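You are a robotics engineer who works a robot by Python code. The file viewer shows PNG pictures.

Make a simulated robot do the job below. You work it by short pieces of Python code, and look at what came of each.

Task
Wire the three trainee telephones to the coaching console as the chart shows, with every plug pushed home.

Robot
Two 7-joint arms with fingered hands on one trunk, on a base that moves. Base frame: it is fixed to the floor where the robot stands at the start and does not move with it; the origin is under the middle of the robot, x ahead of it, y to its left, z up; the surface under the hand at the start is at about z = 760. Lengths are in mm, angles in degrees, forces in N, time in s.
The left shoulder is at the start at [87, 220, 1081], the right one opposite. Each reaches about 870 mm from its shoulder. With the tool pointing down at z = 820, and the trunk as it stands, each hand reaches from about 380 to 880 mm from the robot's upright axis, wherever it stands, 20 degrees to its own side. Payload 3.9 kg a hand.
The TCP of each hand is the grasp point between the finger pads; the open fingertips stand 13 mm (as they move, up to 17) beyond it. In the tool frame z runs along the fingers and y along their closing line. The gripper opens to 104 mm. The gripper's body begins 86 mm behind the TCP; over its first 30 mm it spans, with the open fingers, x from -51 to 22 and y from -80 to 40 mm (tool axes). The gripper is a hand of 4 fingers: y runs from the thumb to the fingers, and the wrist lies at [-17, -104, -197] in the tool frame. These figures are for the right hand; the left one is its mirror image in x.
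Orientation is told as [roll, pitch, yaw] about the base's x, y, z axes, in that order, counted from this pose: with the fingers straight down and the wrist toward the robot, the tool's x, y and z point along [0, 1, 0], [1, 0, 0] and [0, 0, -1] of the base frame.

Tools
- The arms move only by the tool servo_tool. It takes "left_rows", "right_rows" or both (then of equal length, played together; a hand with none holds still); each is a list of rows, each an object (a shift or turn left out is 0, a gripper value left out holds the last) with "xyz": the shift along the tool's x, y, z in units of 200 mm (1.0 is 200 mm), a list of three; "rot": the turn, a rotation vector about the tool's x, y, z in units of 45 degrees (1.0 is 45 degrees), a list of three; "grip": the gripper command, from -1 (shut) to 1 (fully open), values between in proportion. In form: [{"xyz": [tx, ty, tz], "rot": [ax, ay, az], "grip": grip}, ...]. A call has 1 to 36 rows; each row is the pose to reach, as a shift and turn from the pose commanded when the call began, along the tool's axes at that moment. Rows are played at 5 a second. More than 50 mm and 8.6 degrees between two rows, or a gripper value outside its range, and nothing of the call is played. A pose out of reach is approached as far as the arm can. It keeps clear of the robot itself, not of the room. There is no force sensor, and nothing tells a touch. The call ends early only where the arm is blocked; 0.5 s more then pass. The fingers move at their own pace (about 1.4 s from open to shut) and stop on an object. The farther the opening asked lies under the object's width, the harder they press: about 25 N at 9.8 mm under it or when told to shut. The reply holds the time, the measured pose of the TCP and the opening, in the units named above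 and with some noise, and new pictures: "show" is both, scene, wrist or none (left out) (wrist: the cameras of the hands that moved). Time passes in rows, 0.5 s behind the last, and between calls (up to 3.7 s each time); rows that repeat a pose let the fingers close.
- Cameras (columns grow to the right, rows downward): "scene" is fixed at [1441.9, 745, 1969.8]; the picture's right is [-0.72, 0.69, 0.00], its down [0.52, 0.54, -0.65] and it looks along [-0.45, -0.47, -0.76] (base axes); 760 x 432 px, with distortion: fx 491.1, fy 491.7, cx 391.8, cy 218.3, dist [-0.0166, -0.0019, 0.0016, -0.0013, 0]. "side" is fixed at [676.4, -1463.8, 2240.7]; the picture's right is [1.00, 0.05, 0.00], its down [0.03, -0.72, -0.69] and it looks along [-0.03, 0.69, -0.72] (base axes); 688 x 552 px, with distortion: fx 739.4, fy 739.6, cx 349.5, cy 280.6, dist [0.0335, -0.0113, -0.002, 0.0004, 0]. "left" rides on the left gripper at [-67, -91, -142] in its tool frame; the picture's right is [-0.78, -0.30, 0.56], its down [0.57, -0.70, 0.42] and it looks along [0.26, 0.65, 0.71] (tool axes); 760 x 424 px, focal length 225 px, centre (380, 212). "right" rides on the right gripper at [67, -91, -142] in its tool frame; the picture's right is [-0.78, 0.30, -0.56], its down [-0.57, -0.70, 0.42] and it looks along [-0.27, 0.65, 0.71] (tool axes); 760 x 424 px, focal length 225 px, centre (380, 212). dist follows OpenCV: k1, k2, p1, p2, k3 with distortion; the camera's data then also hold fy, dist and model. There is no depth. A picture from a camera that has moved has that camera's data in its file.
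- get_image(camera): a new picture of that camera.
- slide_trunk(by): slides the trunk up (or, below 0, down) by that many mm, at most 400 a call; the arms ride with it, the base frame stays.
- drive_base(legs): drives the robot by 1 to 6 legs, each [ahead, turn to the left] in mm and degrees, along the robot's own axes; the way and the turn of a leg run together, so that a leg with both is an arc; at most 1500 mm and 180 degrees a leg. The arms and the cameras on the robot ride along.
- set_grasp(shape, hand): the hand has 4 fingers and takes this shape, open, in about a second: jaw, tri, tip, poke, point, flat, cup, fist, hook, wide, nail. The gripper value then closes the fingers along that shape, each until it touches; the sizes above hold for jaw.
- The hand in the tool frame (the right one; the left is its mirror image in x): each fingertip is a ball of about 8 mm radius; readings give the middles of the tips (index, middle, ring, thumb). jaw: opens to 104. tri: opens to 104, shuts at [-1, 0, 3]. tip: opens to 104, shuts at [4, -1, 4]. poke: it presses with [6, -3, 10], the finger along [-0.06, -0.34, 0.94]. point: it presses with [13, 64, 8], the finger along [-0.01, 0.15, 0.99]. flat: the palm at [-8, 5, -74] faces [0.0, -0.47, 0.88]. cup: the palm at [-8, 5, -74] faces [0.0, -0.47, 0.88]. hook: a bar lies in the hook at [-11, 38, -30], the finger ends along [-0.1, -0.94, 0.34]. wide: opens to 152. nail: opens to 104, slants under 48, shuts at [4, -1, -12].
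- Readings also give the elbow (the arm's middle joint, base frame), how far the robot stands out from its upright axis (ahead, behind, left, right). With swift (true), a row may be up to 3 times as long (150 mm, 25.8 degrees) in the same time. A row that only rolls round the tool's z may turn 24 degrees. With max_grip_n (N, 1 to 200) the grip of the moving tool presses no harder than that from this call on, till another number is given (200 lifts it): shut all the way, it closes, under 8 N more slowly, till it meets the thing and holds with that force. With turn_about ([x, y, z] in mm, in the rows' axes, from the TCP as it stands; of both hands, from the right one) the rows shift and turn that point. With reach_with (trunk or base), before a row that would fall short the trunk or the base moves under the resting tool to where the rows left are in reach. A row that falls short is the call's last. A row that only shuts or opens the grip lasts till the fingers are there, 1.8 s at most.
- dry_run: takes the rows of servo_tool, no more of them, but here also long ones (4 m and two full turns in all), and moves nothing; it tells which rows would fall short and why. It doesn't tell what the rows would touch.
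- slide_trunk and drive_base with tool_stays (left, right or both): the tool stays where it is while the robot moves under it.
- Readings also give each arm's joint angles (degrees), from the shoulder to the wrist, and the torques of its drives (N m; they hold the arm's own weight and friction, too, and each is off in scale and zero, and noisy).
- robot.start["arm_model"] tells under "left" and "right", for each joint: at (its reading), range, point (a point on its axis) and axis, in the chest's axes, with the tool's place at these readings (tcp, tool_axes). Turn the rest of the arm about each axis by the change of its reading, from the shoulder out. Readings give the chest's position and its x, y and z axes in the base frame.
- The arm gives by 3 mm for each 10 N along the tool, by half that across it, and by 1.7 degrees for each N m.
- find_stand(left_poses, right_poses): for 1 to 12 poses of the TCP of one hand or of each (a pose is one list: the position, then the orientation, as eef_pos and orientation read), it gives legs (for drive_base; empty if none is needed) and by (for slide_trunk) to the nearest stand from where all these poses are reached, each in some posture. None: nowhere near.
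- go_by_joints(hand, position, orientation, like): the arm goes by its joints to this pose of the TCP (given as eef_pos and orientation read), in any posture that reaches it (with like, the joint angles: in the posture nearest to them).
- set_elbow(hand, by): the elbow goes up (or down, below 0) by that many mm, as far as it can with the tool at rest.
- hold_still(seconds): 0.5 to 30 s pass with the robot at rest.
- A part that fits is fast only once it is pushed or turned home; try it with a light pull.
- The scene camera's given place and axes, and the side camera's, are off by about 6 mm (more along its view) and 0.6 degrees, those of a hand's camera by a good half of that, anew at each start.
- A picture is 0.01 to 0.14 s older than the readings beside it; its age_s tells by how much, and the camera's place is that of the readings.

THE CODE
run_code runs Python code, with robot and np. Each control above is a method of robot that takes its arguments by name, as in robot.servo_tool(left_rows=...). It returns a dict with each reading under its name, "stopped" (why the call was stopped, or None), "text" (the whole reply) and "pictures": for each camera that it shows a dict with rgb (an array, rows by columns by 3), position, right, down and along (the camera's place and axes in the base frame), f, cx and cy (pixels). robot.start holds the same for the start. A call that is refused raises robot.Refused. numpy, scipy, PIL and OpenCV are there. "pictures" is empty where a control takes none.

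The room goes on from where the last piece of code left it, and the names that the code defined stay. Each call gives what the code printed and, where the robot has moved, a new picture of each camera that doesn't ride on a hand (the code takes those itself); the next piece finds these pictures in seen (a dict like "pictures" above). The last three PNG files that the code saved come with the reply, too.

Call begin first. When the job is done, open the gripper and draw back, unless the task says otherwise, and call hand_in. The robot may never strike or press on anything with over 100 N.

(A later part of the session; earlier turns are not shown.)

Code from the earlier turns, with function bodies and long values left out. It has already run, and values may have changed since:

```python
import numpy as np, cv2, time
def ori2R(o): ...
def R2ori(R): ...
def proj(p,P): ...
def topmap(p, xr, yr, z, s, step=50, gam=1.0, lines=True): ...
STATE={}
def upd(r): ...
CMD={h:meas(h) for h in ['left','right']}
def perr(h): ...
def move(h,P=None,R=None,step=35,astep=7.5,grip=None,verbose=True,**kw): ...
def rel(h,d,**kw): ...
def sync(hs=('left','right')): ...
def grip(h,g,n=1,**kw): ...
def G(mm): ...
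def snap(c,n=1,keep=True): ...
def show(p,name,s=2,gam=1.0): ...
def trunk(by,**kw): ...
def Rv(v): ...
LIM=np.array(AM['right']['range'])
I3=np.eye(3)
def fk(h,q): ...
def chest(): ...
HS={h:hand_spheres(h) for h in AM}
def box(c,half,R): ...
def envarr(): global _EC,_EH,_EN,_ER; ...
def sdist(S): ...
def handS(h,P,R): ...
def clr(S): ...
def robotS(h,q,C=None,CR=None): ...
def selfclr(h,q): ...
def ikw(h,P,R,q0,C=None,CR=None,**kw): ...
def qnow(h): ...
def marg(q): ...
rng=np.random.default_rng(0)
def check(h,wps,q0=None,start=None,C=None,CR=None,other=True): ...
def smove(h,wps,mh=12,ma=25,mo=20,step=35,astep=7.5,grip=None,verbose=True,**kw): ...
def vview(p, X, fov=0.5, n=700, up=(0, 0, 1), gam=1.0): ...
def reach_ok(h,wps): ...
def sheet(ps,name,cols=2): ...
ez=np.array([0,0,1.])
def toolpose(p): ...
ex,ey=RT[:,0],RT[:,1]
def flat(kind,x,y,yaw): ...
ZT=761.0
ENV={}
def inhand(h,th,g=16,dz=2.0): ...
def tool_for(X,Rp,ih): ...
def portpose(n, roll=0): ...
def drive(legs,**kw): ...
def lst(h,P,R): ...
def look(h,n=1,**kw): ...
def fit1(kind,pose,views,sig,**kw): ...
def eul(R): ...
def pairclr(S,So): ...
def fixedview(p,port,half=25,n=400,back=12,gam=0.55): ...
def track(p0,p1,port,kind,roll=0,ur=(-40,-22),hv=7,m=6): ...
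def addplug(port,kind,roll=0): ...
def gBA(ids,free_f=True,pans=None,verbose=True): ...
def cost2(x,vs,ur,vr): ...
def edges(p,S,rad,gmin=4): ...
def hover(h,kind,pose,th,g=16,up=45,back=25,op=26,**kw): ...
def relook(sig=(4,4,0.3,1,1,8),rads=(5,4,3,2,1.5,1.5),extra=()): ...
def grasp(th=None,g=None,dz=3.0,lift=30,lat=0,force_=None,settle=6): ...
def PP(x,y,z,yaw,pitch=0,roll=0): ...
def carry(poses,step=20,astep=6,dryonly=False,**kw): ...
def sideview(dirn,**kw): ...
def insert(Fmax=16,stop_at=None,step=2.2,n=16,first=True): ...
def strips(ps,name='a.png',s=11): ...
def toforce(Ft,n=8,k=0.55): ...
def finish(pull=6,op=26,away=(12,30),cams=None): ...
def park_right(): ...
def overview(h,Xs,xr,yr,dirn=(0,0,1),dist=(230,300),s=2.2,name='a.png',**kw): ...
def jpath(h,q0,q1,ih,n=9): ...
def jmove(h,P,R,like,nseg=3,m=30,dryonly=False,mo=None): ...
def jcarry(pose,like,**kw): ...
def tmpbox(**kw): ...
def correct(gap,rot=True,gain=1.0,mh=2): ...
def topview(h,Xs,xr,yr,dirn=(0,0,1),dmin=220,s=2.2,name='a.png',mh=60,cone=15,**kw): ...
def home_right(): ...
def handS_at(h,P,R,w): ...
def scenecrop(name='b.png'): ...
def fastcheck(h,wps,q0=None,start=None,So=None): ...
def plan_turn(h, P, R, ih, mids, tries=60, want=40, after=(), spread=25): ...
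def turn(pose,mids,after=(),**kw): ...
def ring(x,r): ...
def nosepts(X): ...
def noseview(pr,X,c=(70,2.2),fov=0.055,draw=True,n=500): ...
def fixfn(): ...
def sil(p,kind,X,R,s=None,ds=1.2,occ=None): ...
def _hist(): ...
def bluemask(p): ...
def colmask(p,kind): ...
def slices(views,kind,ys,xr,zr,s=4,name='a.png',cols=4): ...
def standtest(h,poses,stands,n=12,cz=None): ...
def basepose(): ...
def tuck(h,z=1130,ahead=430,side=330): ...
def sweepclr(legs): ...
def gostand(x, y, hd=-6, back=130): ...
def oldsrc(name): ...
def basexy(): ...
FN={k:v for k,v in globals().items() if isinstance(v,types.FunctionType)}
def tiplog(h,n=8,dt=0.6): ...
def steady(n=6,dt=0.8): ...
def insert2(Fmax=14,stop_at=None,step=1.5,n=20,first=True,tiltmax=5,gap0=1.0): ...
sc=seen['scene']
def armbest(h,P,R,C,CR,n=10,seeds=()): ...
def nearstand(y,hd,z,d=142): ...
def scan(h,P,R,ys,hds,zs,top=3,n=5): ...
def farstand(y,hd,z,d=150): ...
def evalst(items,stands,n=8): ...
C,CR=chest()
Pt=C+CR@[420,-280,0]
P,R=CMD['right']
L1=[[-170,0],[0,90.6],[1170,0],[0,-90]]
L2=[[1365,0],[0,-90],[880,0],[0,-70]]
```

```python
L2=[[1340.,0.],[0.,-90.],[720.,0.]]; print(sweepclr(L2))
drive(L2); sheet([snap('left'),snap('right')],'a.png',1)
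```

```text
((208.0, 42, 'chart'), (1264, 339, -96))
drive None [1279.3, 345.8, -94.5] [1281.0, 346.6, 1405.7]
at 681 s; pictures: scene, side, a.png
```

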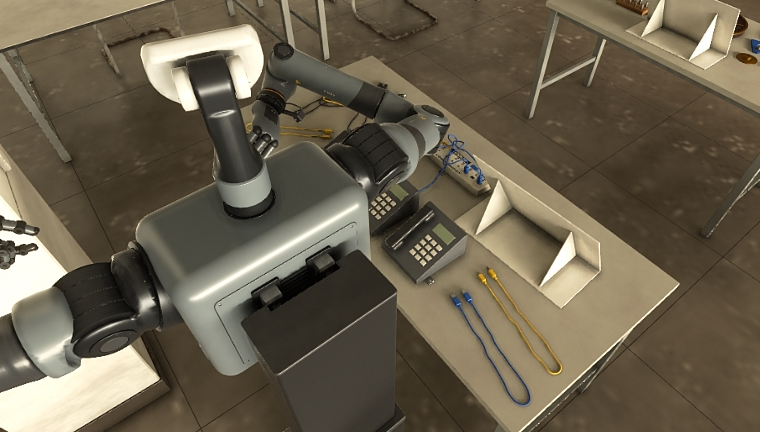

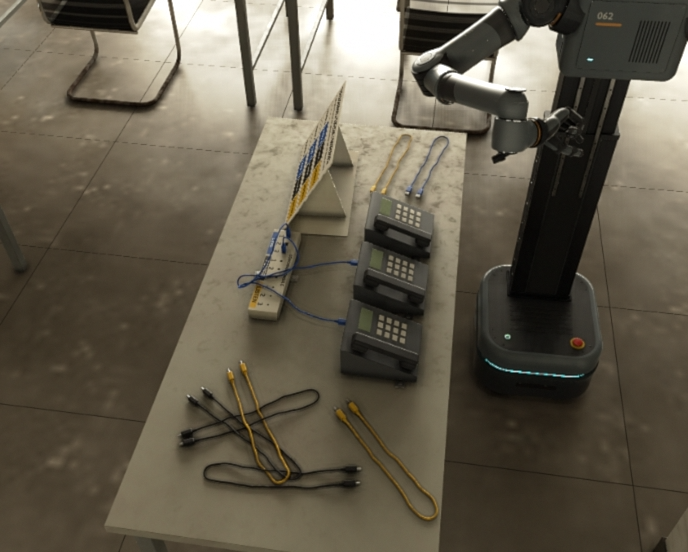

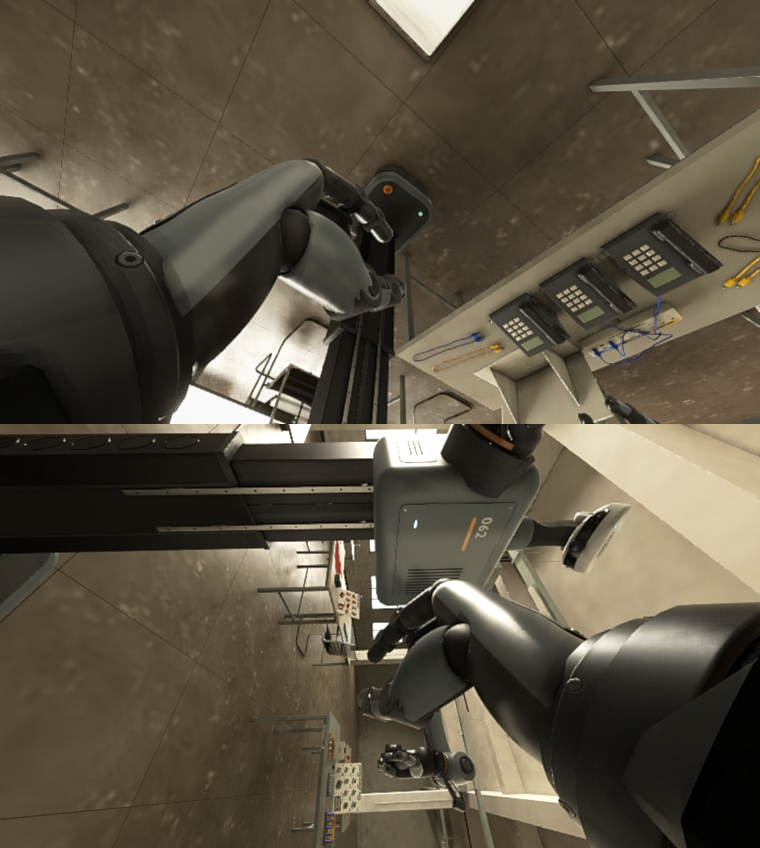

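```python
items=[]; h='right'
for nm,pose,th in (('B3a',flat('LINE',770,360,-105),5),('B3b',flat('LINE',805,345,-105),33),('Y3a',flat('LISTEN',660,350,-105),33)):
    items.append((nm+'_%d'%th,h,tool_for(*pose,inhand(h,th,16,3))))
items.append(('ALINE',h,tool_for(*portpose('ALINE',0),inhand(h,5,16,3))))
items.append(('LINE2r180',h,tool_for(*portpose('LINE2',180),inhand(h,33,20,3))))
for r in (180,135): items.append(('LISTEN3r%d'%r,h,tool_for(*portpose('LISTEN3',r),inhand(h,33,16,3))))
evalst(items,[(1055,20,174,1270),(1055,20,174,1190),(1055,40,-170,1230),(1045,-60,174,1230)],n=10)
```

```text
(1055, 20, 174, 1270)
      B3a_5 right (95, 150, [-33, 67, -36, 120, -24, -45, 107]) hand (30.5, 'table')
      B3b_33 right (102, 155, [-40, 76, -23, 106, -108, -6, -144]) hand (6.2, 'table')
      Y3a_33 right (146, 146, [-16, 66, -39, 104, -5, -14, 113]) hand (6.6, 'table')
      ALINE right (62, 62, [10, 49, -33, 89, -94, 57, 116]) hand (21.8, 'gus84_3')
      LINE2r180 right (39, 39, [68, 29, -121, 66, -63, -40, 110]) hand (6.9, 'bLINE3')
      LISTEN3r180 right (24, 24, [65, -15, -97, 31, 146, 27, -112]) hand (12.9, 'hsB')
(1055, 20, 174, 1190)
      B3a_5 right (34, 152, [-38, 88, -30, 135, -18, -49, 118]) hand (30.5, 'table')
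      B3b_33 right (64, 158, [53, 108, -131, 121, -85, -30, -148]) hand (6.2, 'table')
      Y3a_33 right (140, 147, [-16, 84, -22, 109, -121, 15, -114]) hand (6.6, 'table')
      ALINE right (63, 63, [12, 56, -29, 100, -92, 62, 125]) hand (21.8, 'gus84_3')
      LINE2r180 right (34, 34, [85, 34, -132, 83, -50, -44, 109]) hand (6.9, 'bLINE3')
      LISTEN3r180 right (28, 28, [89, -8, -139, 50, -16, -37, 106]) hand (12.9, 'hsB')
(1055, 40, -170, 1230)
      B3a_5 right (51, 155, [-53, 90, -32, 129, -36, -53, 146]) hand (30.5, 'table')
      B3b_33 right (75, 158, [29, 100, -128, 115, -79, -54, -144]) hand (6.2, 'table')
      Y3a_33 right (104, 159, [43, 100, -121, 109, -71, -33, -142]) hand (6.6, 'table')
      ALINE right (59, 59, [-14, 63, -16, 105, -88, 49, 122]) hand (21.8, 'gus84_3')
      LINE2r180 right (34, 34, [32, 56, -62, 104, 149, 29, -141]) hand (6.9, 'bLINE3')
      LISTEN3r180 right (32, 33, [83, 7, -139, 60, -14, -48, 103]) hand (12.9, 'hsB')
(1045, -60, 174, 1230)
      B3a_5 right (88, 150, [-44, 87, -24, 120, -25, -33, 125]) hand (30.5, 'table')
      B3b_33 right (157, 160, [8, 104, -82, 105, -107, -27, -121]) hand (6.2, 'table')
      Y3a_33 right (157, 157, [45, 93, -101, 94, -116, -12, -103]) hand (6.6, 'table')
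      ALINE right (64, 64, [5, 57, -24, 91, -86, 63, 109]) hand (21.8, 'gus84_3')
      LINE2r180 right (37, 37, [70, 46, -118, 78, -74, -38, 114]) hand (6.9, 'bLINE3')
      LISTEN3r180 right (28, 28, [70, 11, -115, 57, -43, -36, 92]) hand (12.9, 'hsB')
at 681 s; pictures: none, as the robot has not moved
```

```python
def diaglegs(x,y,hd):
    b=basexy(); d=np.array([x,y])-b[:2]; a=np.degrees(np.arctan2(d[1],d[0])); wr=lambda v:(v+180)%360-180
    return [[0.,float(wr(a-b[2]))],[float(np.linalg.norm(d)),0.],[0.,float(wr(hd-a))]]
FN['diaglegs']=diaglegs
for t in ((1052,20,174),(1050,0,174),(1045,-40,174)): print(t,np.round(diaglegs(*t)).tolist(),sweepclr(diaglegs(*t)))
L=diaglegs(1052,5,174)
if sweepclr(L)[0][0]>60: drive(L)
```

```text
(1052, 20, 174) [[0.0, -30.0], [397.0, 0.0], [0.0, -61.0]] ((98.5, 42, 'cabinet'), (1052, 20, -186))
(1050, 0, 174) [[0.0, -29.0], [415.0, 0.0], [0.0, -62.0]] ((85.9, 42, 'cabinet'), (1050, 0, -186))
(1045, -40, 174) [[0.0, -27.0], [451.0, 0.0], [0.0, -65.0]] ((64.4, 42, 'cabinet'), (1045, -40, -186))
drive None [1049.7, 5.1, 173.7] [1050.0, 5.3, 1406.2]
at 688 s; pictures: scene, side
```

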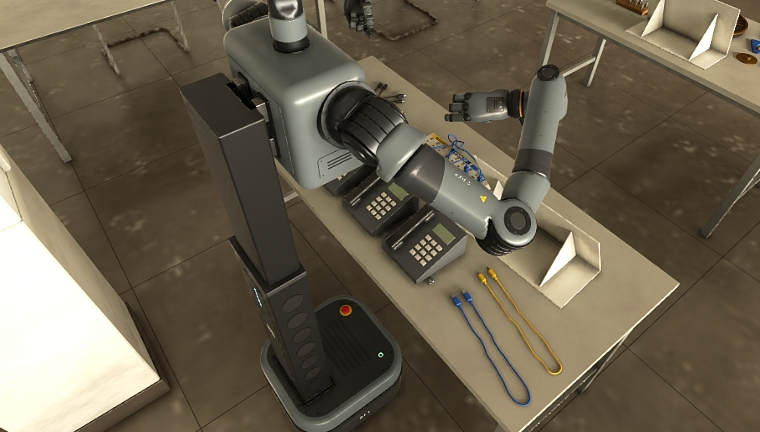

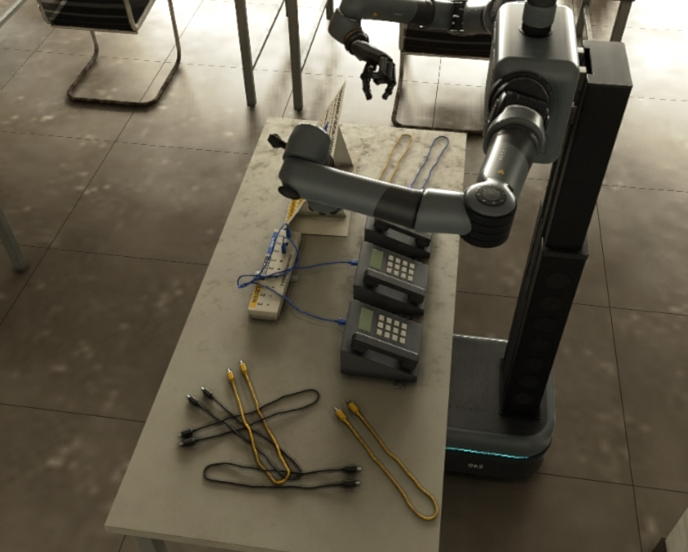

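```python
print(CMD['right'][0].round(),R2ori(CMD['right'][1]).round(),qnow('right'),CMD['left'][0].round(),qnow('left'))
Pa,Ra=tool_for(*portpose('ALINE',0),inhand('right',5,16,3)); Pb,Rb=tool_for(*flat('LINE',770,360,-105),inhand('right',5,16,3)); print(R2ori(Ra).round(),R2ori(Rb).round())
w=[(np.array([700,150,1150.]),Ra)]; print(check('right',w),reach_ok('right',w))
w2=w+[(np.array([730,330,1100.]),Rb)]; print(check('right',w2),reach_ok('right',w2))
w3=w2+[(Pb+ez*200,Rb)]; print(check('right',w3),reach_ok('right',w3))
```

```text
[ 673.  157. 1232.] [-54. -19. -18.] [  24.8   58.   -16.2  111.5  144.   -95.2 -124. ] [ 593. -247. 1260.] [ 14.1  88.4 -10.3  96.1 -66.5  98.2 -89.5]
[   5.   -0. -112.] [  5.  -0. 149.]
{'hand': (174.0, 21, 'chart'), 'arm': (239.3, 3, 'phA'), 'marg': 2, 'ikerr': np.float64(5.0), 'other': 351, 'self': 56, 'q': array([   1.,   11.,  -11.,  142.,   51., -113.,  -27.])} True
{'hand': (151.9, 2, 'chart'), 'arm': (235.0, 3, 'hsA'), 'marg': 2, 'ikerr': np.float64(43.5), 'other': 351, 'self': -97, 'q': array([-24., -21.,  -7., 142., -24., -82.,   7.])} False
{'hand': (144.2, 4, 'chart'), 'arm': (235.0, 3, 'hsA'), 'marg': 2, 'ikerr': np.float64(43.5), 'other': 351, 'self': -101, 'q': array([-41., -19.,   5., 135.,  -1., -58.,  -2.])} False
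at 688 s; pictures: scene, side
```

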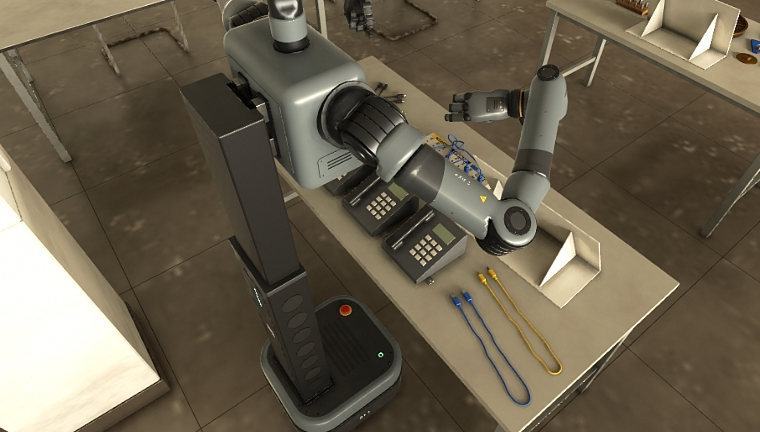

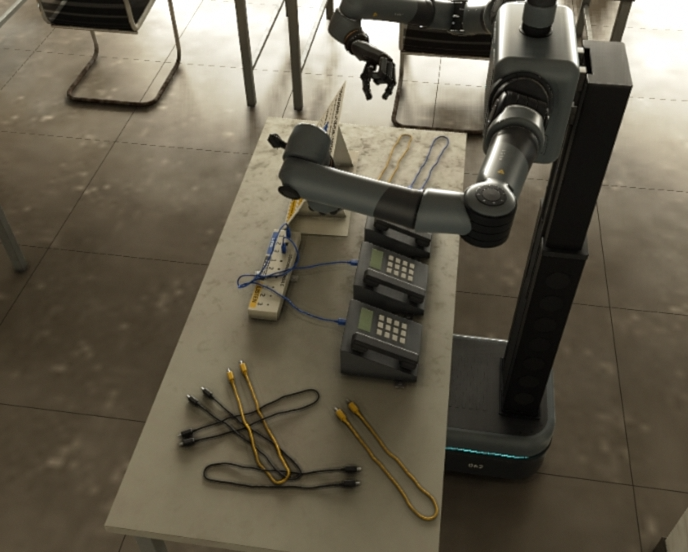

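```python
C,CR=chest(); C2=C.copy(); C2[2]=1265
def flipq(q):
    q=np.array(q,float); r=q.copy(); r[4]+=180 if q[4]<0 else -180; r[5]=-q[5]; r[6]+=180 if q[6]<0 else -180; return r
FN['flipq']=flipq
Rm=Rv([0,0,50])@Rb
for q0 in ([-33,67,-36,120,-24,-45,107],flipq([-33,67,-36,120,-24,-45,107]),[40,90,-105,115,-40,-50,170]):
    q,e=ikw('right',Pb,Rb,q0,C2,CR); w=[(Pb+ez*60,Rb),(np.array([680,310,850.]),Rm),(Pa+[-15,50,30],Ra),(Pa-ex*18,Ra)]
    print(q.round(),round(e,1),check('right',w,q0=q,start=(Pb,Rb),C=C2,CR=CR))
lst('right',np.array([720,380,1080.]),Rb)
```

```text
[-35.  69. -34. 120. -24. -43. 108.] 0.0 {'hand': (4.4, 21, 'gus84_4'), 'arm': (31.5, 9, 'chart'), 'marg': 12, 'ikerr': np.float64(0.2), 'other': 473, 'self': 137, 'q': array([  66.,   68., -103.,  109.,  114.,  -19.,  -48.])}
[  94.   79. -145.  128.  162.   61.  -27.] 224.8 {'hand': (4.4, 21, 'gus84_4'), 'arm': (28.2, 9, 'chart'), 'marg': 2, 'ikerr': np.float64(29.0), 'other': 473, 'self': 128, 'q': array([  79.,   63., -118.,  105.,  141.,  -15.,  -67.])}
[  35.   90. -115.  121.  -32.  -51.  151.] 0.0 {'hand': (4.4, 21, 'gus84_4'), 'arm': (35.0, 9, 'chart'), 'marg': 12, 'ikerr': np.float64(0.1), 'other': 473, 'self': 137, 'q': array([ 49.,  68., -92.,  91., -46.,  29.,  98.])}
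    8 335.6 171 [ -43.   76.   21.  136. -141.   57. -114.]
    5 324.6 95 [ -31.   16.   25.  139. -154.   77. -165.]
    2 337.0 171 [-34. 145. -24. 141. -16. -37. 170.]
at 688 s; pictures: none, as the robot has not moved
```

```python
jmove('right',[735,400,1060],Rb,[-33,67,-36,120,-24,-45,107],nseg=4,dryonly=True)
jmove('right',[735,400,1060],Rb,[-40,76,-23,106,-108,-6,-144],nseg=3,dryonly=True)
```

```text
jmove [([14.0, 67.0, -9.0, 131.0, 113.0, -83.0, -46.0], ((187.3, 37, 'chart'), 389, 225)), ([-18.0, 75.0, -4.0, 126.0, 73.0, -70.0, -9.0], ((96.7, 25, 'chart'), 416, 241)), ([-10.0, -0.0, -6.0, 139.0, -14.0, -109.0, -2.0], ((81.9, 21, 'chart'), 461, 8)), ([-62.0, 92.0, 7.0, 140.0, 2.0, -45.0, 107.0], ((131.6, 4, 'chart'), 461, 8))]
jmove [([1.0, 60.0, -4.0, 119.0, 49.0, -45.0, -125.0], ((104.0, 1, 'chart'), 389, 226)), ([-37.0, -8.0, 21.0, 105.0, -68.0, 64.0, -167.0], ((130.9, 26, 'chart'), 448, -31)), ([-46.0, 64.0, 22.0, 134.0, -142.0, 54.0, -126.0], ((133.2, 4, 'chart'), 448, -31))]
at 688 s; pictures: none, as the robot has not moved
```

```python
def jclr(h,q,So,C,CR,held=None):
    S=robotS(h,q,C,CR); nh=len(HS[h]); D=sdist(S)
    return min(D[:nh].min(),D[nh:].min()-10,pairclr(S,So),selfclr(h,q)+15,marg(q)*10+20)
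def jseg(h,qa,qb,So,C,CR,m):
    n=int(np.abs(qb-qa).max()/7)+2; w=1e9
    for t in np.linspace(0,1,n)[1:]:
        w=min(w,jclr(h,qa+(qb-qa)*t,So,C,CR))
        if w<m: return w
    return w
def jplan(h,q1,m=50,tries=300,zmin=None):
    o='left' if h=='right' else 'right'; So=robotS(o,qnow(o)); C,CR=chest(); q0=qnow(h); q1=np.array(q1,float)
    m=min(m,jclr(h,q0,So,C,CR)-3,jclr(h,q1,So,C,CR)-3); w=jseg(h,q0,q1,So,C,CR,m)
    if w>=m: return [q0,q1],w
    out=[]
    for k in range(tries):
        qv=np.clip((q0+q1)/2+rng.normal(size=7)*[25,25,25,20,35,30,35]*(0.5+k/tries),LIM[:,0]+10,LIM[:,1]-10)
        if jclr(h,qv,So,C,CR)<m+15: continue
        a=jseg(h,q0,qv,So,C,CR,m)
        if a<m: continue
        b=jseg(h,qv,q1,So,C,CR,m)
        if b>=m: out.append((np.abs(qv-q0).sum()+np.abs(q1-qv).sum(),qv,min(a,b)))
        if len(out)>=6: break
    if not out: return None,w
    out.sort(key=lambda a:a[0]); return [q0,out[0][1],q1],out[0][2]
def jgo(h,P,R,like,m=50,seg=60,dryonly=False):
    q1,e=ikw(h,P,R,like,marg=8)
    if e>1: raise RuntimeError('jgo ik')
    path,w=jplan(h,q1,m); print('jgo',None if path is None else [q.round().astype(int).tolist() for q in path],round(w))
    if path is None: raise RuntimeError('jgo no path')
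    if dryonly: return
    for qa,qb in zip(path[:-1],path[1:]):
        n=int(np.ceil(np.abs(qb-qa).max()/seg))
        for t in np.linspace(0,1,n+1)[1:]:
            q=qa+(qb-qa)*t; C,CR=chest(); Pq,Rq,_,_=fk(h,q); last=qb is path[-1] and t==1
            Pt,Rt=(np.array(P,float),R) if last else (C+CR@Pq,CR@Rq)
            r=upd(robot.go_by_joints(hand=h,position=list(map(float,Pt)),orientation=list(map(float,R2ori(Rt))),like=list(map(float,q)))); CMD[h]=(Pt,Rt)
            if r['stopped'] or np.linalg.norm(perr(h)[0])>8 or np.abs(qnow(h)-q).max()>25: print(r['stopped'],perr(h),qnow(h),q); sync([h]); raise RuntimeError('jgo off')
    print('   now',qnow(h))
FN.update(jclr=jclr,jseg=jseg,jplan=jplan,jgo=jgo)
jgo('right',[745,400,930],Rb,[-33,67,-36,120,-24,-45,107],dryonly=True)
jgo('right',[745,400,930],Rb,[-40,76,-23,106,-108,-6,-144],dryonly=True)
```

```text
jgo [[25, 58, -16, 112, 144, -95, -124], [-31, 81, -26, 119, 54, -64, -25], [-31, 73, -32, 121, -16, -42, 105]] 117
jgo [[25, 58, -16, 112, 144, -95, -124], [-39, 27, 12, 118, -156, 46, -158]] 52
at 688 s; pictures: none, as the robot has not moved
```

```python
jgo('right',[745,400,930],Rb,[-33,67,-36,120,-24,-45,107])
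trunk(-60)
p=look('right'); topmap(p,(620,880),(270,520),ZT+6,4,50,gam=0.65,lines=False).save('a.png'); show(p,'b.png',1.5,gam=0.7); print(CMD['right'][0],qnow('right'))
```

```text
jgo [[25, 58, -16, 112, 144, -95, -124], [-30, 66, -22, 119, 75, -81, -59], [-31, 73, -32, 121, -16, -42, 105]] 102
   now [-31.5  71.3 -30.7 121.  -14.5 -42.7 102.3]
trunk None [1052.1, 6.1, 1344.7]
loc 245 right no features
[745.3 399.2 869.5] [-31.3  71.5 -30.9 121.  -14.4 -42.8 102.4]
at 697 s; pictures: scene, side, a.png, b.png
```

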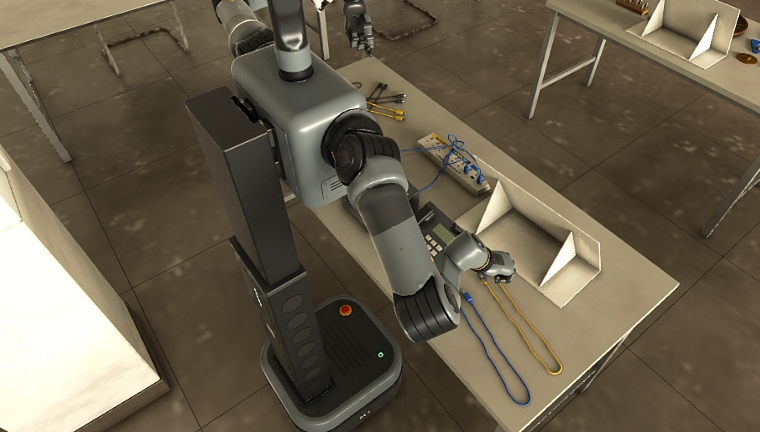

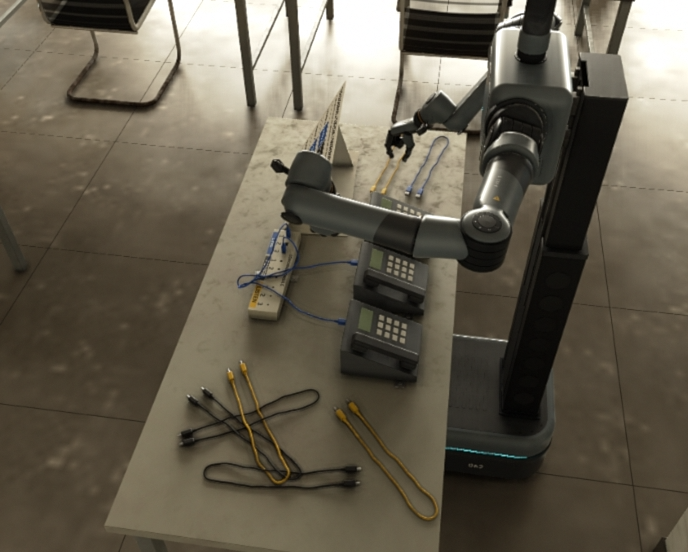

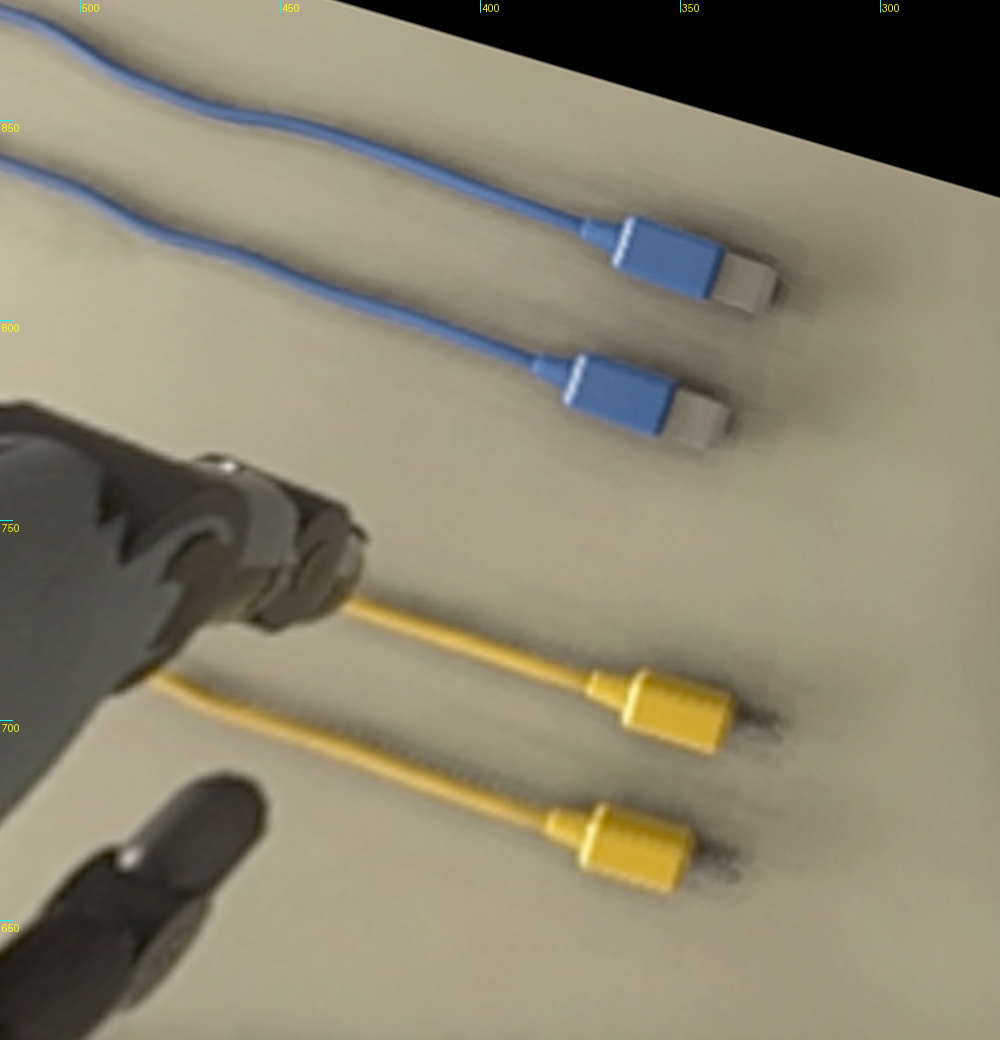

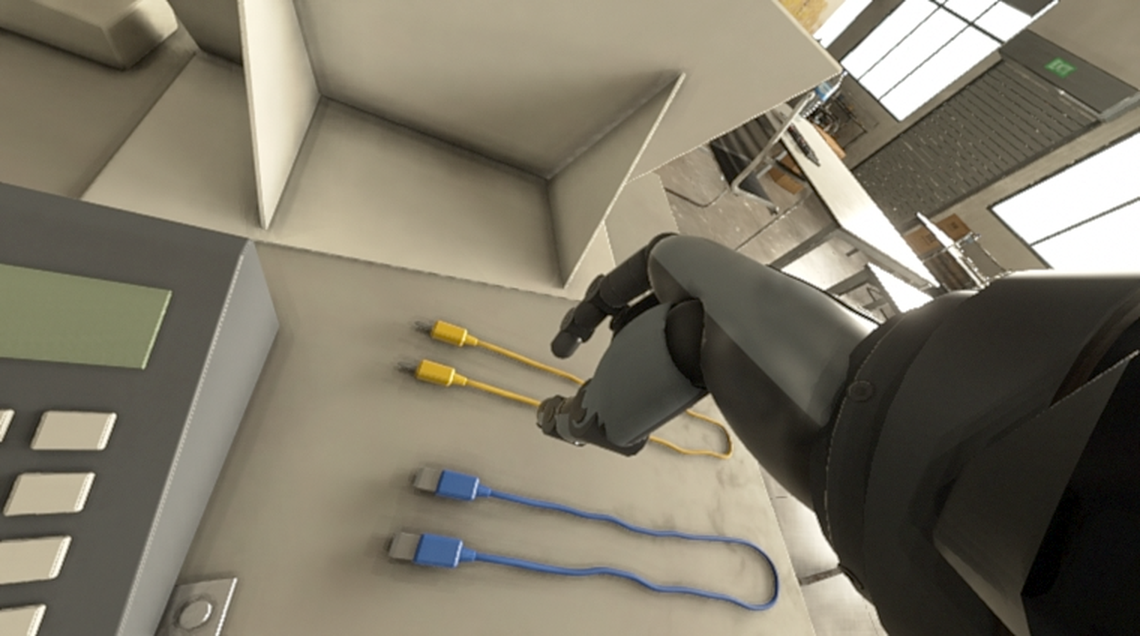

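```python
fits={}
for nm,k,x,y in (('Y3a','LISTEN',665,349),('Y3b','LISTEN',699,339),('B3a','LINE',778,353),('B3b','LINE',812,341)):
    fits[nm]=fit1(k,flat(k,x,y,-106.5),[p],(3,3,0.3,1,1,5),rads=(4,3,2,1.5)); print(nm,fits[nm][0],eul(fits[nm][1]))
mid=np.mean([fits[n][0]-fits[n][1][:,0]*13 for n in ('Y3a','Y3b')],0); Rj=ori2R([0,0,163.5]); Pj=np.r_[mid[:2],773.3]-Rj[:,0]*-1.5
upd(robot.set_grasp(shape='jaw',hand='right')); grip('right',G(66),1)
w=[(Pj+ez*60,Rj),(Pj+ez*18,Rj)]; print(check('right',w+[(Pj,Rj)]))
smove('right',w,mh=8,step=20,verbose=False); p=look('right',verbose=False); off=toolpose(p)[0]-CMD['right'][0]; print(off,STATE['right_fingertips'])
sheet([vview(p,mid,0.4,700,gam=0.65)],'a.png',1)
```

```text
fit LISTEN [(245, 49, 78)] dx [ 0.26 -0.41 -0.02 -0.19  0.05  0.09] sd [0.21 0.22 0.3  0.99 0.99 0.79] {}
Y3a [664.55 348.86 767.03] [  -0.19    0.05 -106.41]
fit LISTEN [(245, 54, 85)] dx [ 0.5  -0.09 -0.03 -0.46 -0.02 -0.19] sd [0.21 0.17 0.3  0.98 0.98 0.61] {}
Y3b [698.74 338.56 767.03] [  -0.46   -0.02 -106.69]
fit LINE [(245, 68, 93)] dx [ 1.21  0.07 -0.06 -1.5  -0.05 -3.18] sd [0.22 0.09 0.3  0.9  0.99 0.35] {}
B3a [777.09 352.02 766.61] [  -1.5    -0.09 -109.68]
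fit LINE [(245, 95, 106)] dx [ 1.38  0.18  0.02  0.28 -0.28 -2.53] sd [0.14 0.06 0.29 0.87 0.98 0.21] {}
B3b [811.28 339.79 766.73] [   0.29   -0.28 -109.03]
{'hand': (0.3, 0, 'table'), 'arm': (129.0, 9, 'phA'), 'marg': 25, 'ikerr': np.float64(0.0), 'other': 536, 'self': 174, 'q': array([ -9.,  55., -48.,  99., -17., -38.,  88.])}
[-1.29  0.72  0.82] [[10.8, 41.1, 3.9], [-10.8, 41.2, 3.1], [-33.1, 42.3, 0.8], [0.2, -41.8, 2.5]]
at 702 s; pictures: scene, side, a.png
```

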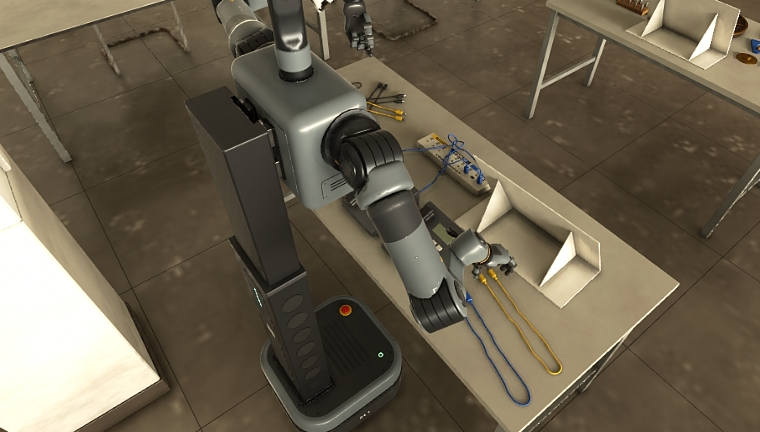

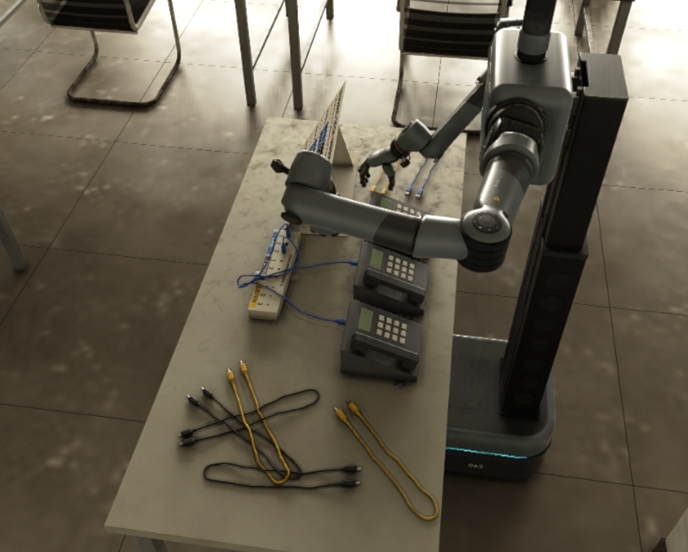

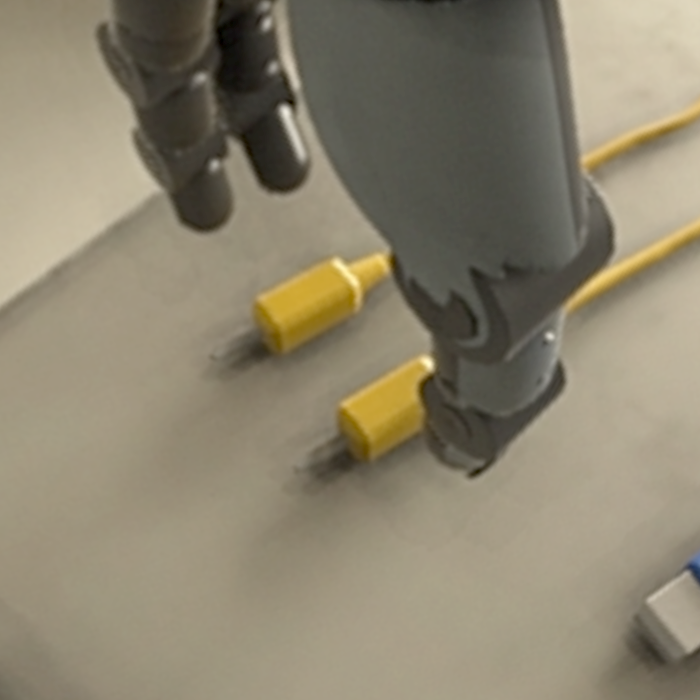

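```python
move('right',Pj-off,Rj,step=4,verbose=False); print(perr('right')[0])
for g in (50,40,32,26): grip('right',G(g),1,max_grip_n=12)
grip('right',-1,3,max_grip_n=12); print(STATE['right_finger_gap'],STATE['right_fingertips']); p1=look('right',verbose=False)
rel('right',[0,0,40],step=8,verbose=False); p2=look('right',verbose=False); print(STATE['right_finger_gap'])
sheet([vview(p,toolpose(p)[0],0.3,700,gam=0.65) for p in (p1,p2)],'a.png',2)
```

```text
[-2.41 -1.41  1.12]
18.2 [[8.1, 18.0, 3.7], [-10.9, 18.8, 3.5], [-29.7, 11.8, 0.7], [0.3, -17.3, 3.0]]
18.2
at 716 s; pictures: scene, side, a.png
```

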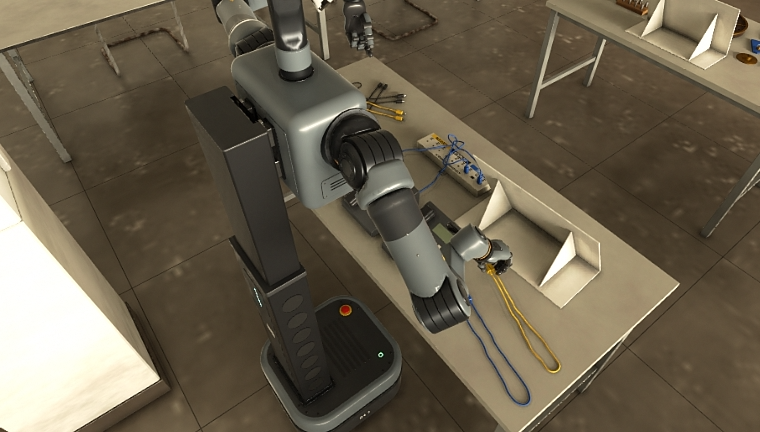

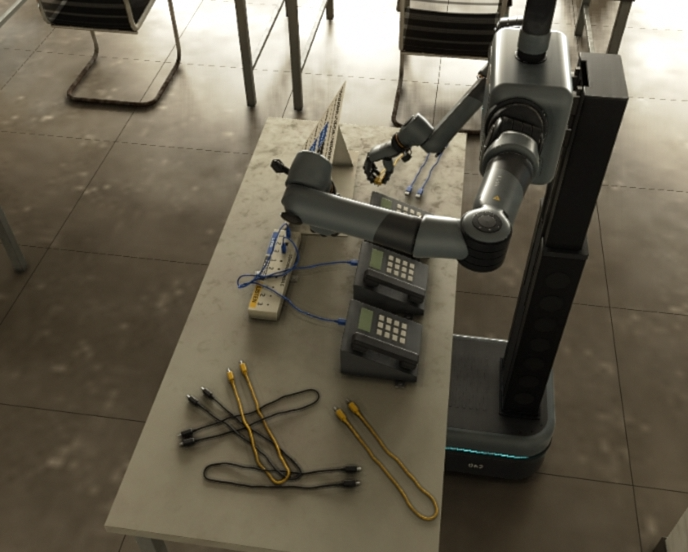

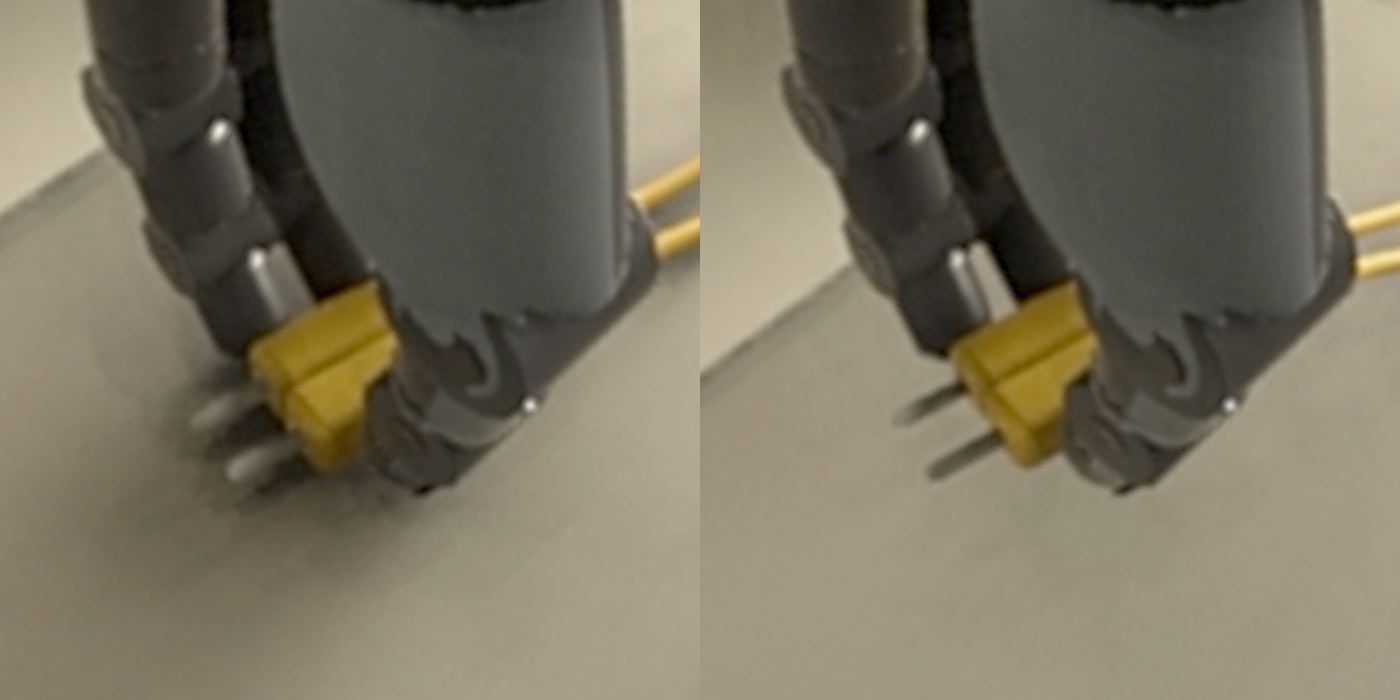

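```python
P,R=CMD['left']; smove('left',[(np.array([760,-560,1200.]),R)],verbose=False); print(qnow('left'))
smove('right',[(np.array([690,400,950.]),Rj)],step=20,verbose=False); trunk(130)
for R2 in (Rj,ori2R([0,-15,174]),ori2R([0,15,174]),ori2R([-20,0,174])):
    w=[(np.array([650,330,1200.]),R2),(np.array([620,150,1240.]),R2),(np.array([575,20,1240.]),R2)]; print(R2ori(R2).round(),check('right',w),reach_ok('right',w))
```

```text
[ -49.9   81.4   49.9   66.5  -80.5  115.1 -142.9]
trunk None [1051.0, 5.8, 1479.2]
[  0.   0. 164.] {'hand': (108.7, 1, 'chart'), 'arm': (293.6, 3, 'chart'), 'marg': 2, 'ikerr': np.float64(0.3), 'other': 343, 'self': 38, 'q': array([  26.,   -0.,  -48.,  112.,  -16., -112.,   59.])} True
[  0. -15. 174.] {'hand': (109.3, 1, 'chart'), 'arm': (325.2, 9, 'chart'), 'marg': 2, 'ikerr': np.float64(116.5), 'other': 324, 'self': 128, 'q': array([-64., 145.,  55., 142.,  27., -53., 122.])} False
[  0.  15. 174.] {'hand': (108.2, 2, 'chart'), 'arm': (322.3, 9, 'chart'), 'marg': 2, 'ikerr': np.float64(0.0), 'other': 376, 'self': 188, 'q': array([  58.,   32.,  -61.,  118.,   47., -101.,   85.])} True
[-20.   0. 174.] {'hand': (108.6, 1, 'chart'), 'arm': (282.6, 3, 'hsA'), 'marg': 2, 'ikerr': np.float64(0.2), 'other': 315, 'self': -1, 'q': array([  25.,  -12.,  -48.,  101.,  -33., -112.,   33.])} True
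at 729 s; pictures: scene, side
```

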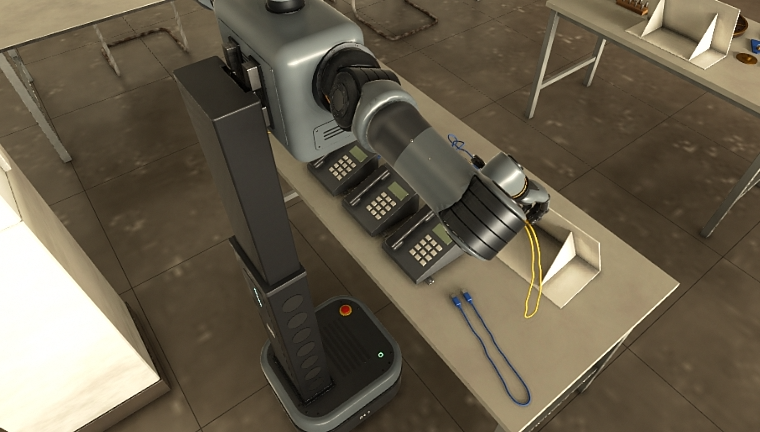

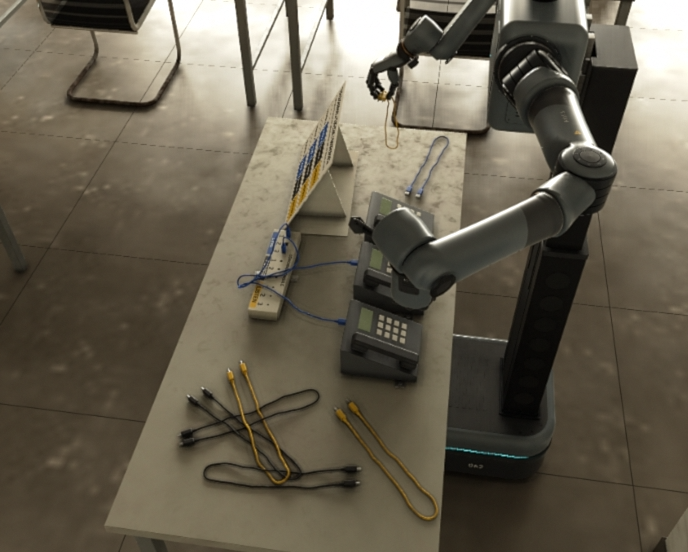

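```python
R2=ori2R([0,18,174]); w=[(np.array([665,350,1190.]),R2),(np.array([650,150,1225.]),R2),(np.array([620,30,1225.]),R2)]; print(check('right',w),reach_ok('right',w))
smove('right',w,step=18,astep=5,verbose=False); print(qnow('right'),STATE['right_finger_gap']); print(sweepclr([[0,28]]))
scenecrop('a.png')
```

```text
{'hand': (109.4, 2, 'chart'), 'arm': (294.6, 3, 'chart'), 'marg': 2, 'ikerr': np.float64(0.2), 'other': 357, 'self': 164, 'q': array([  45.,   28.,  -56.,  124.,   39., -110.,   81.])} True
[  53.2   34.6  -61.4  125.6   46.5 -104.    87.7] 18.2
((216.7, 42, 'cabinet'), (1050, 5, 202))
at 737 s; pictures: scene, side, a.png
```

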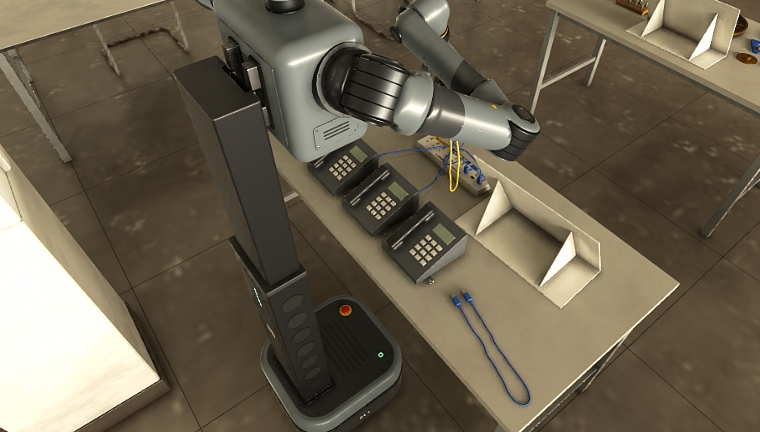

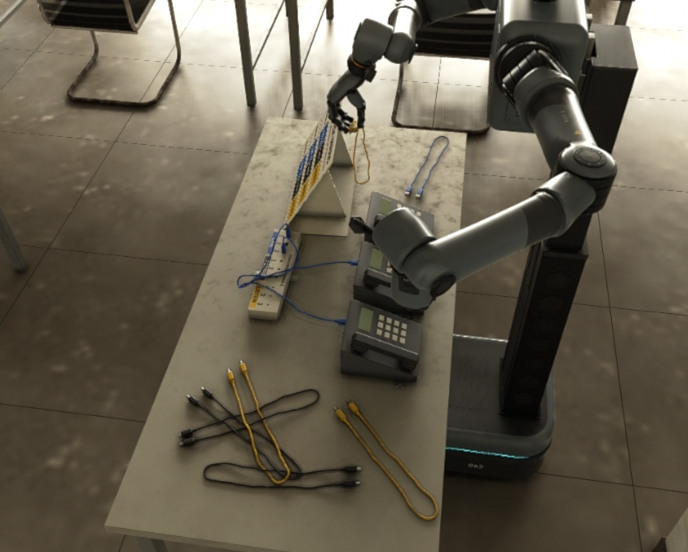

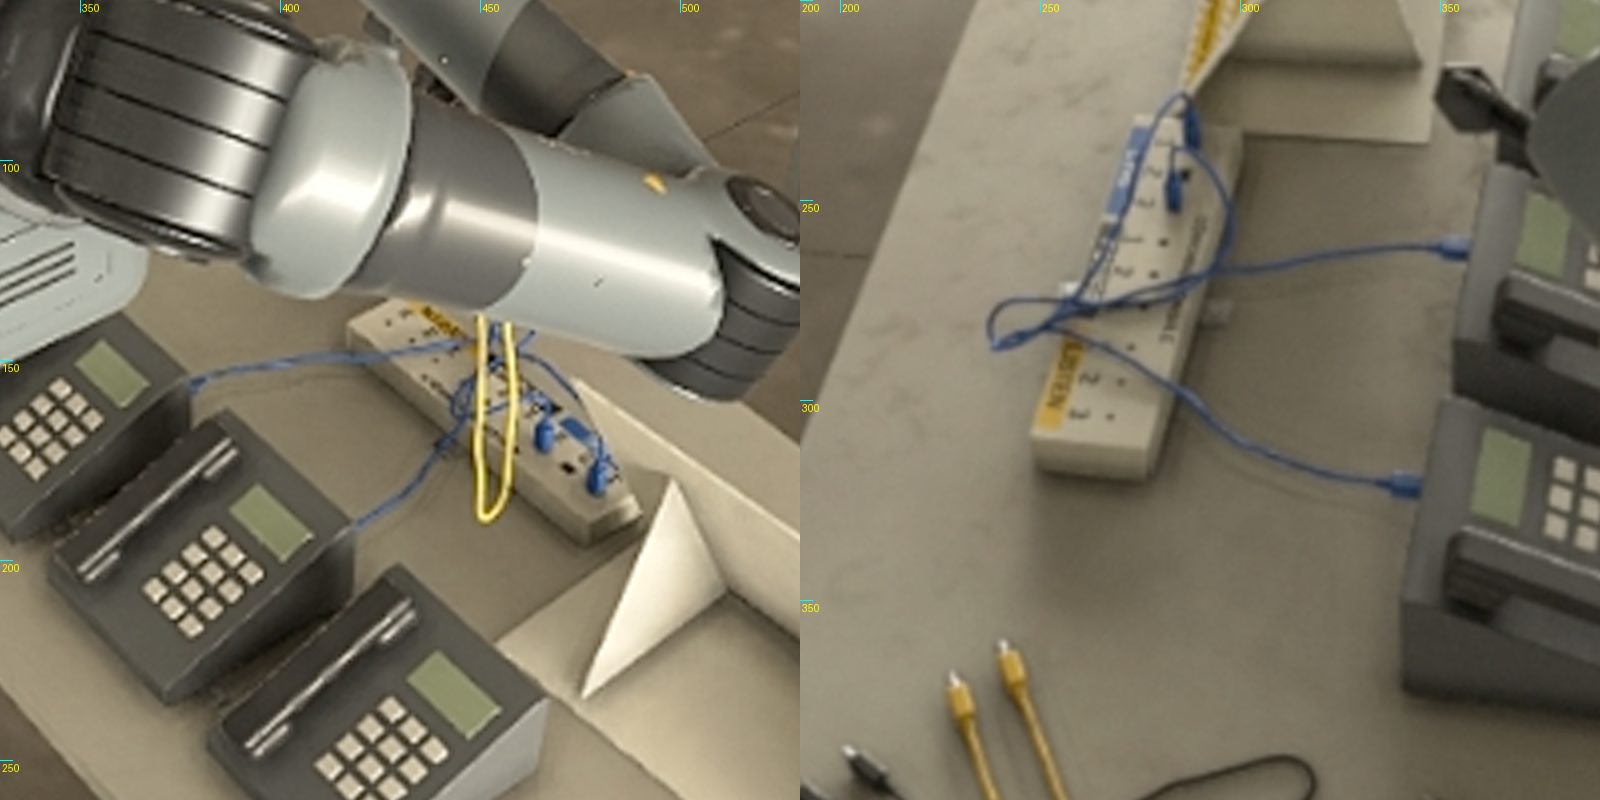

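```python
drive([[0.,28.]]); C,CR=chest(); print(CMD['right'][0],R2ori(CMD['right'][1]))
R3=ori2R([0,8,176]); R4=ori2R([0,0,178])
w=[(np.array([548,-175,1170.]),R3)]; print(check('right',w),reach_ok('right',w))
for cz in (1200,1240):
    C2=C.copy(); C2[2]=cz; print(cz,armbest('right',np.array([515,-365,774.]),R4,C2,CR,seeds=[qnow('right')],n=0),clr(handS('right',np.array([515,-365,774.]),R4)[20:]))
```

```text
drive None [1052.1, 6.6, -158.3] [1051.6, 4.5, 1480.9]
[ 657.9 -174.  1226.5] [   0.    17.9 -158.4]
{'hand': (296.2, 8, 'hsB'), 'arm': (263.8, 3, 'chart'), 'marg': 12, 'ikerr': np.float64(0.0), 'other': 374, 'self': 187, 'q': array([  52.,   33.,  -66.,  109.,   32., -100.,  102.])} True
1200 (32, 52, [74, -15, -101, 29, 52, -64, 104]) (14.3, 14, 'hsC')
1240 None (14.3, 14, 'hsC')
at 742 s; pictures: scene, side
```

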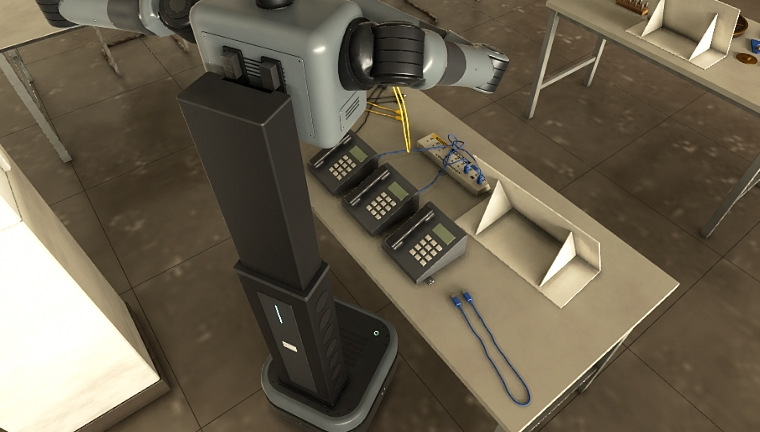

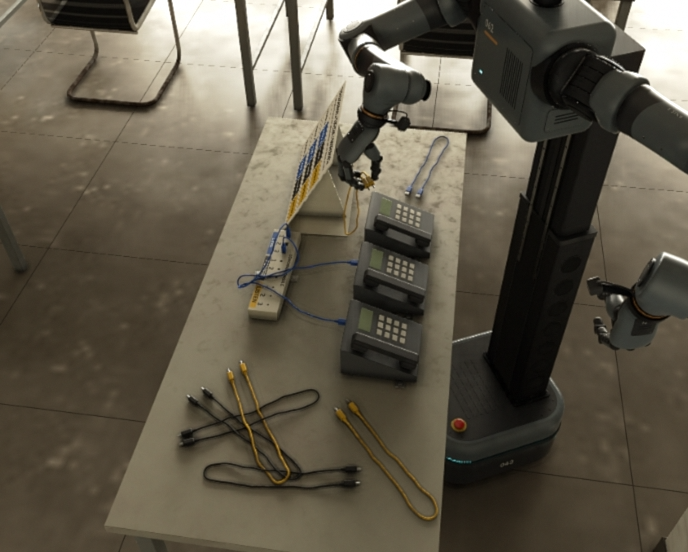

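```python
def strunk(by,m=25,**kw):
    C,CR=chest(); w=(1e9,)
    for t in np.linspace(0,1,6):
        for h in ('left','right'): w=min(w,clr(robotS(h,qnow(h),C+ez*by*t,CR)))
    if w[0]<m and by<0: print(w); raise RuntimeError('trunk clearance')
    return trunk(by,**kw)
FN['strunk']=strunk
smove('right',[(np.array([535,-175,1180.]),R3)],step=18,verbose=False); strunk(-150)
smove('right',[(np.array([515,-240,1010.]),R4)],step=15,verbose=False); scenecrop('a.png'); strunk(-130)
w=[(np.array([500,-315,800.]),R4),(np.array([497,-335,774.5]),R4)]; print(check('right',w),reach_ok('right',w)); scenecrop('b.png')
```

```text
trunk None [1051.6, 5.8, 1330.4]
trunk None [1051.5, 5.5, 1201.9]
{'hand': (1.5, 0, 'table'), 'arm': (38.4, 3, 'chart'), 'marg': 17, 'ikerr': np.float64(0.1), 'other': 427, 'self': 134, 'q': array([ 64.,  -6., -82.,  41.,  29., -70., 100.])} True
at 753 s; pictures: scene, side, a.png, b.png
```

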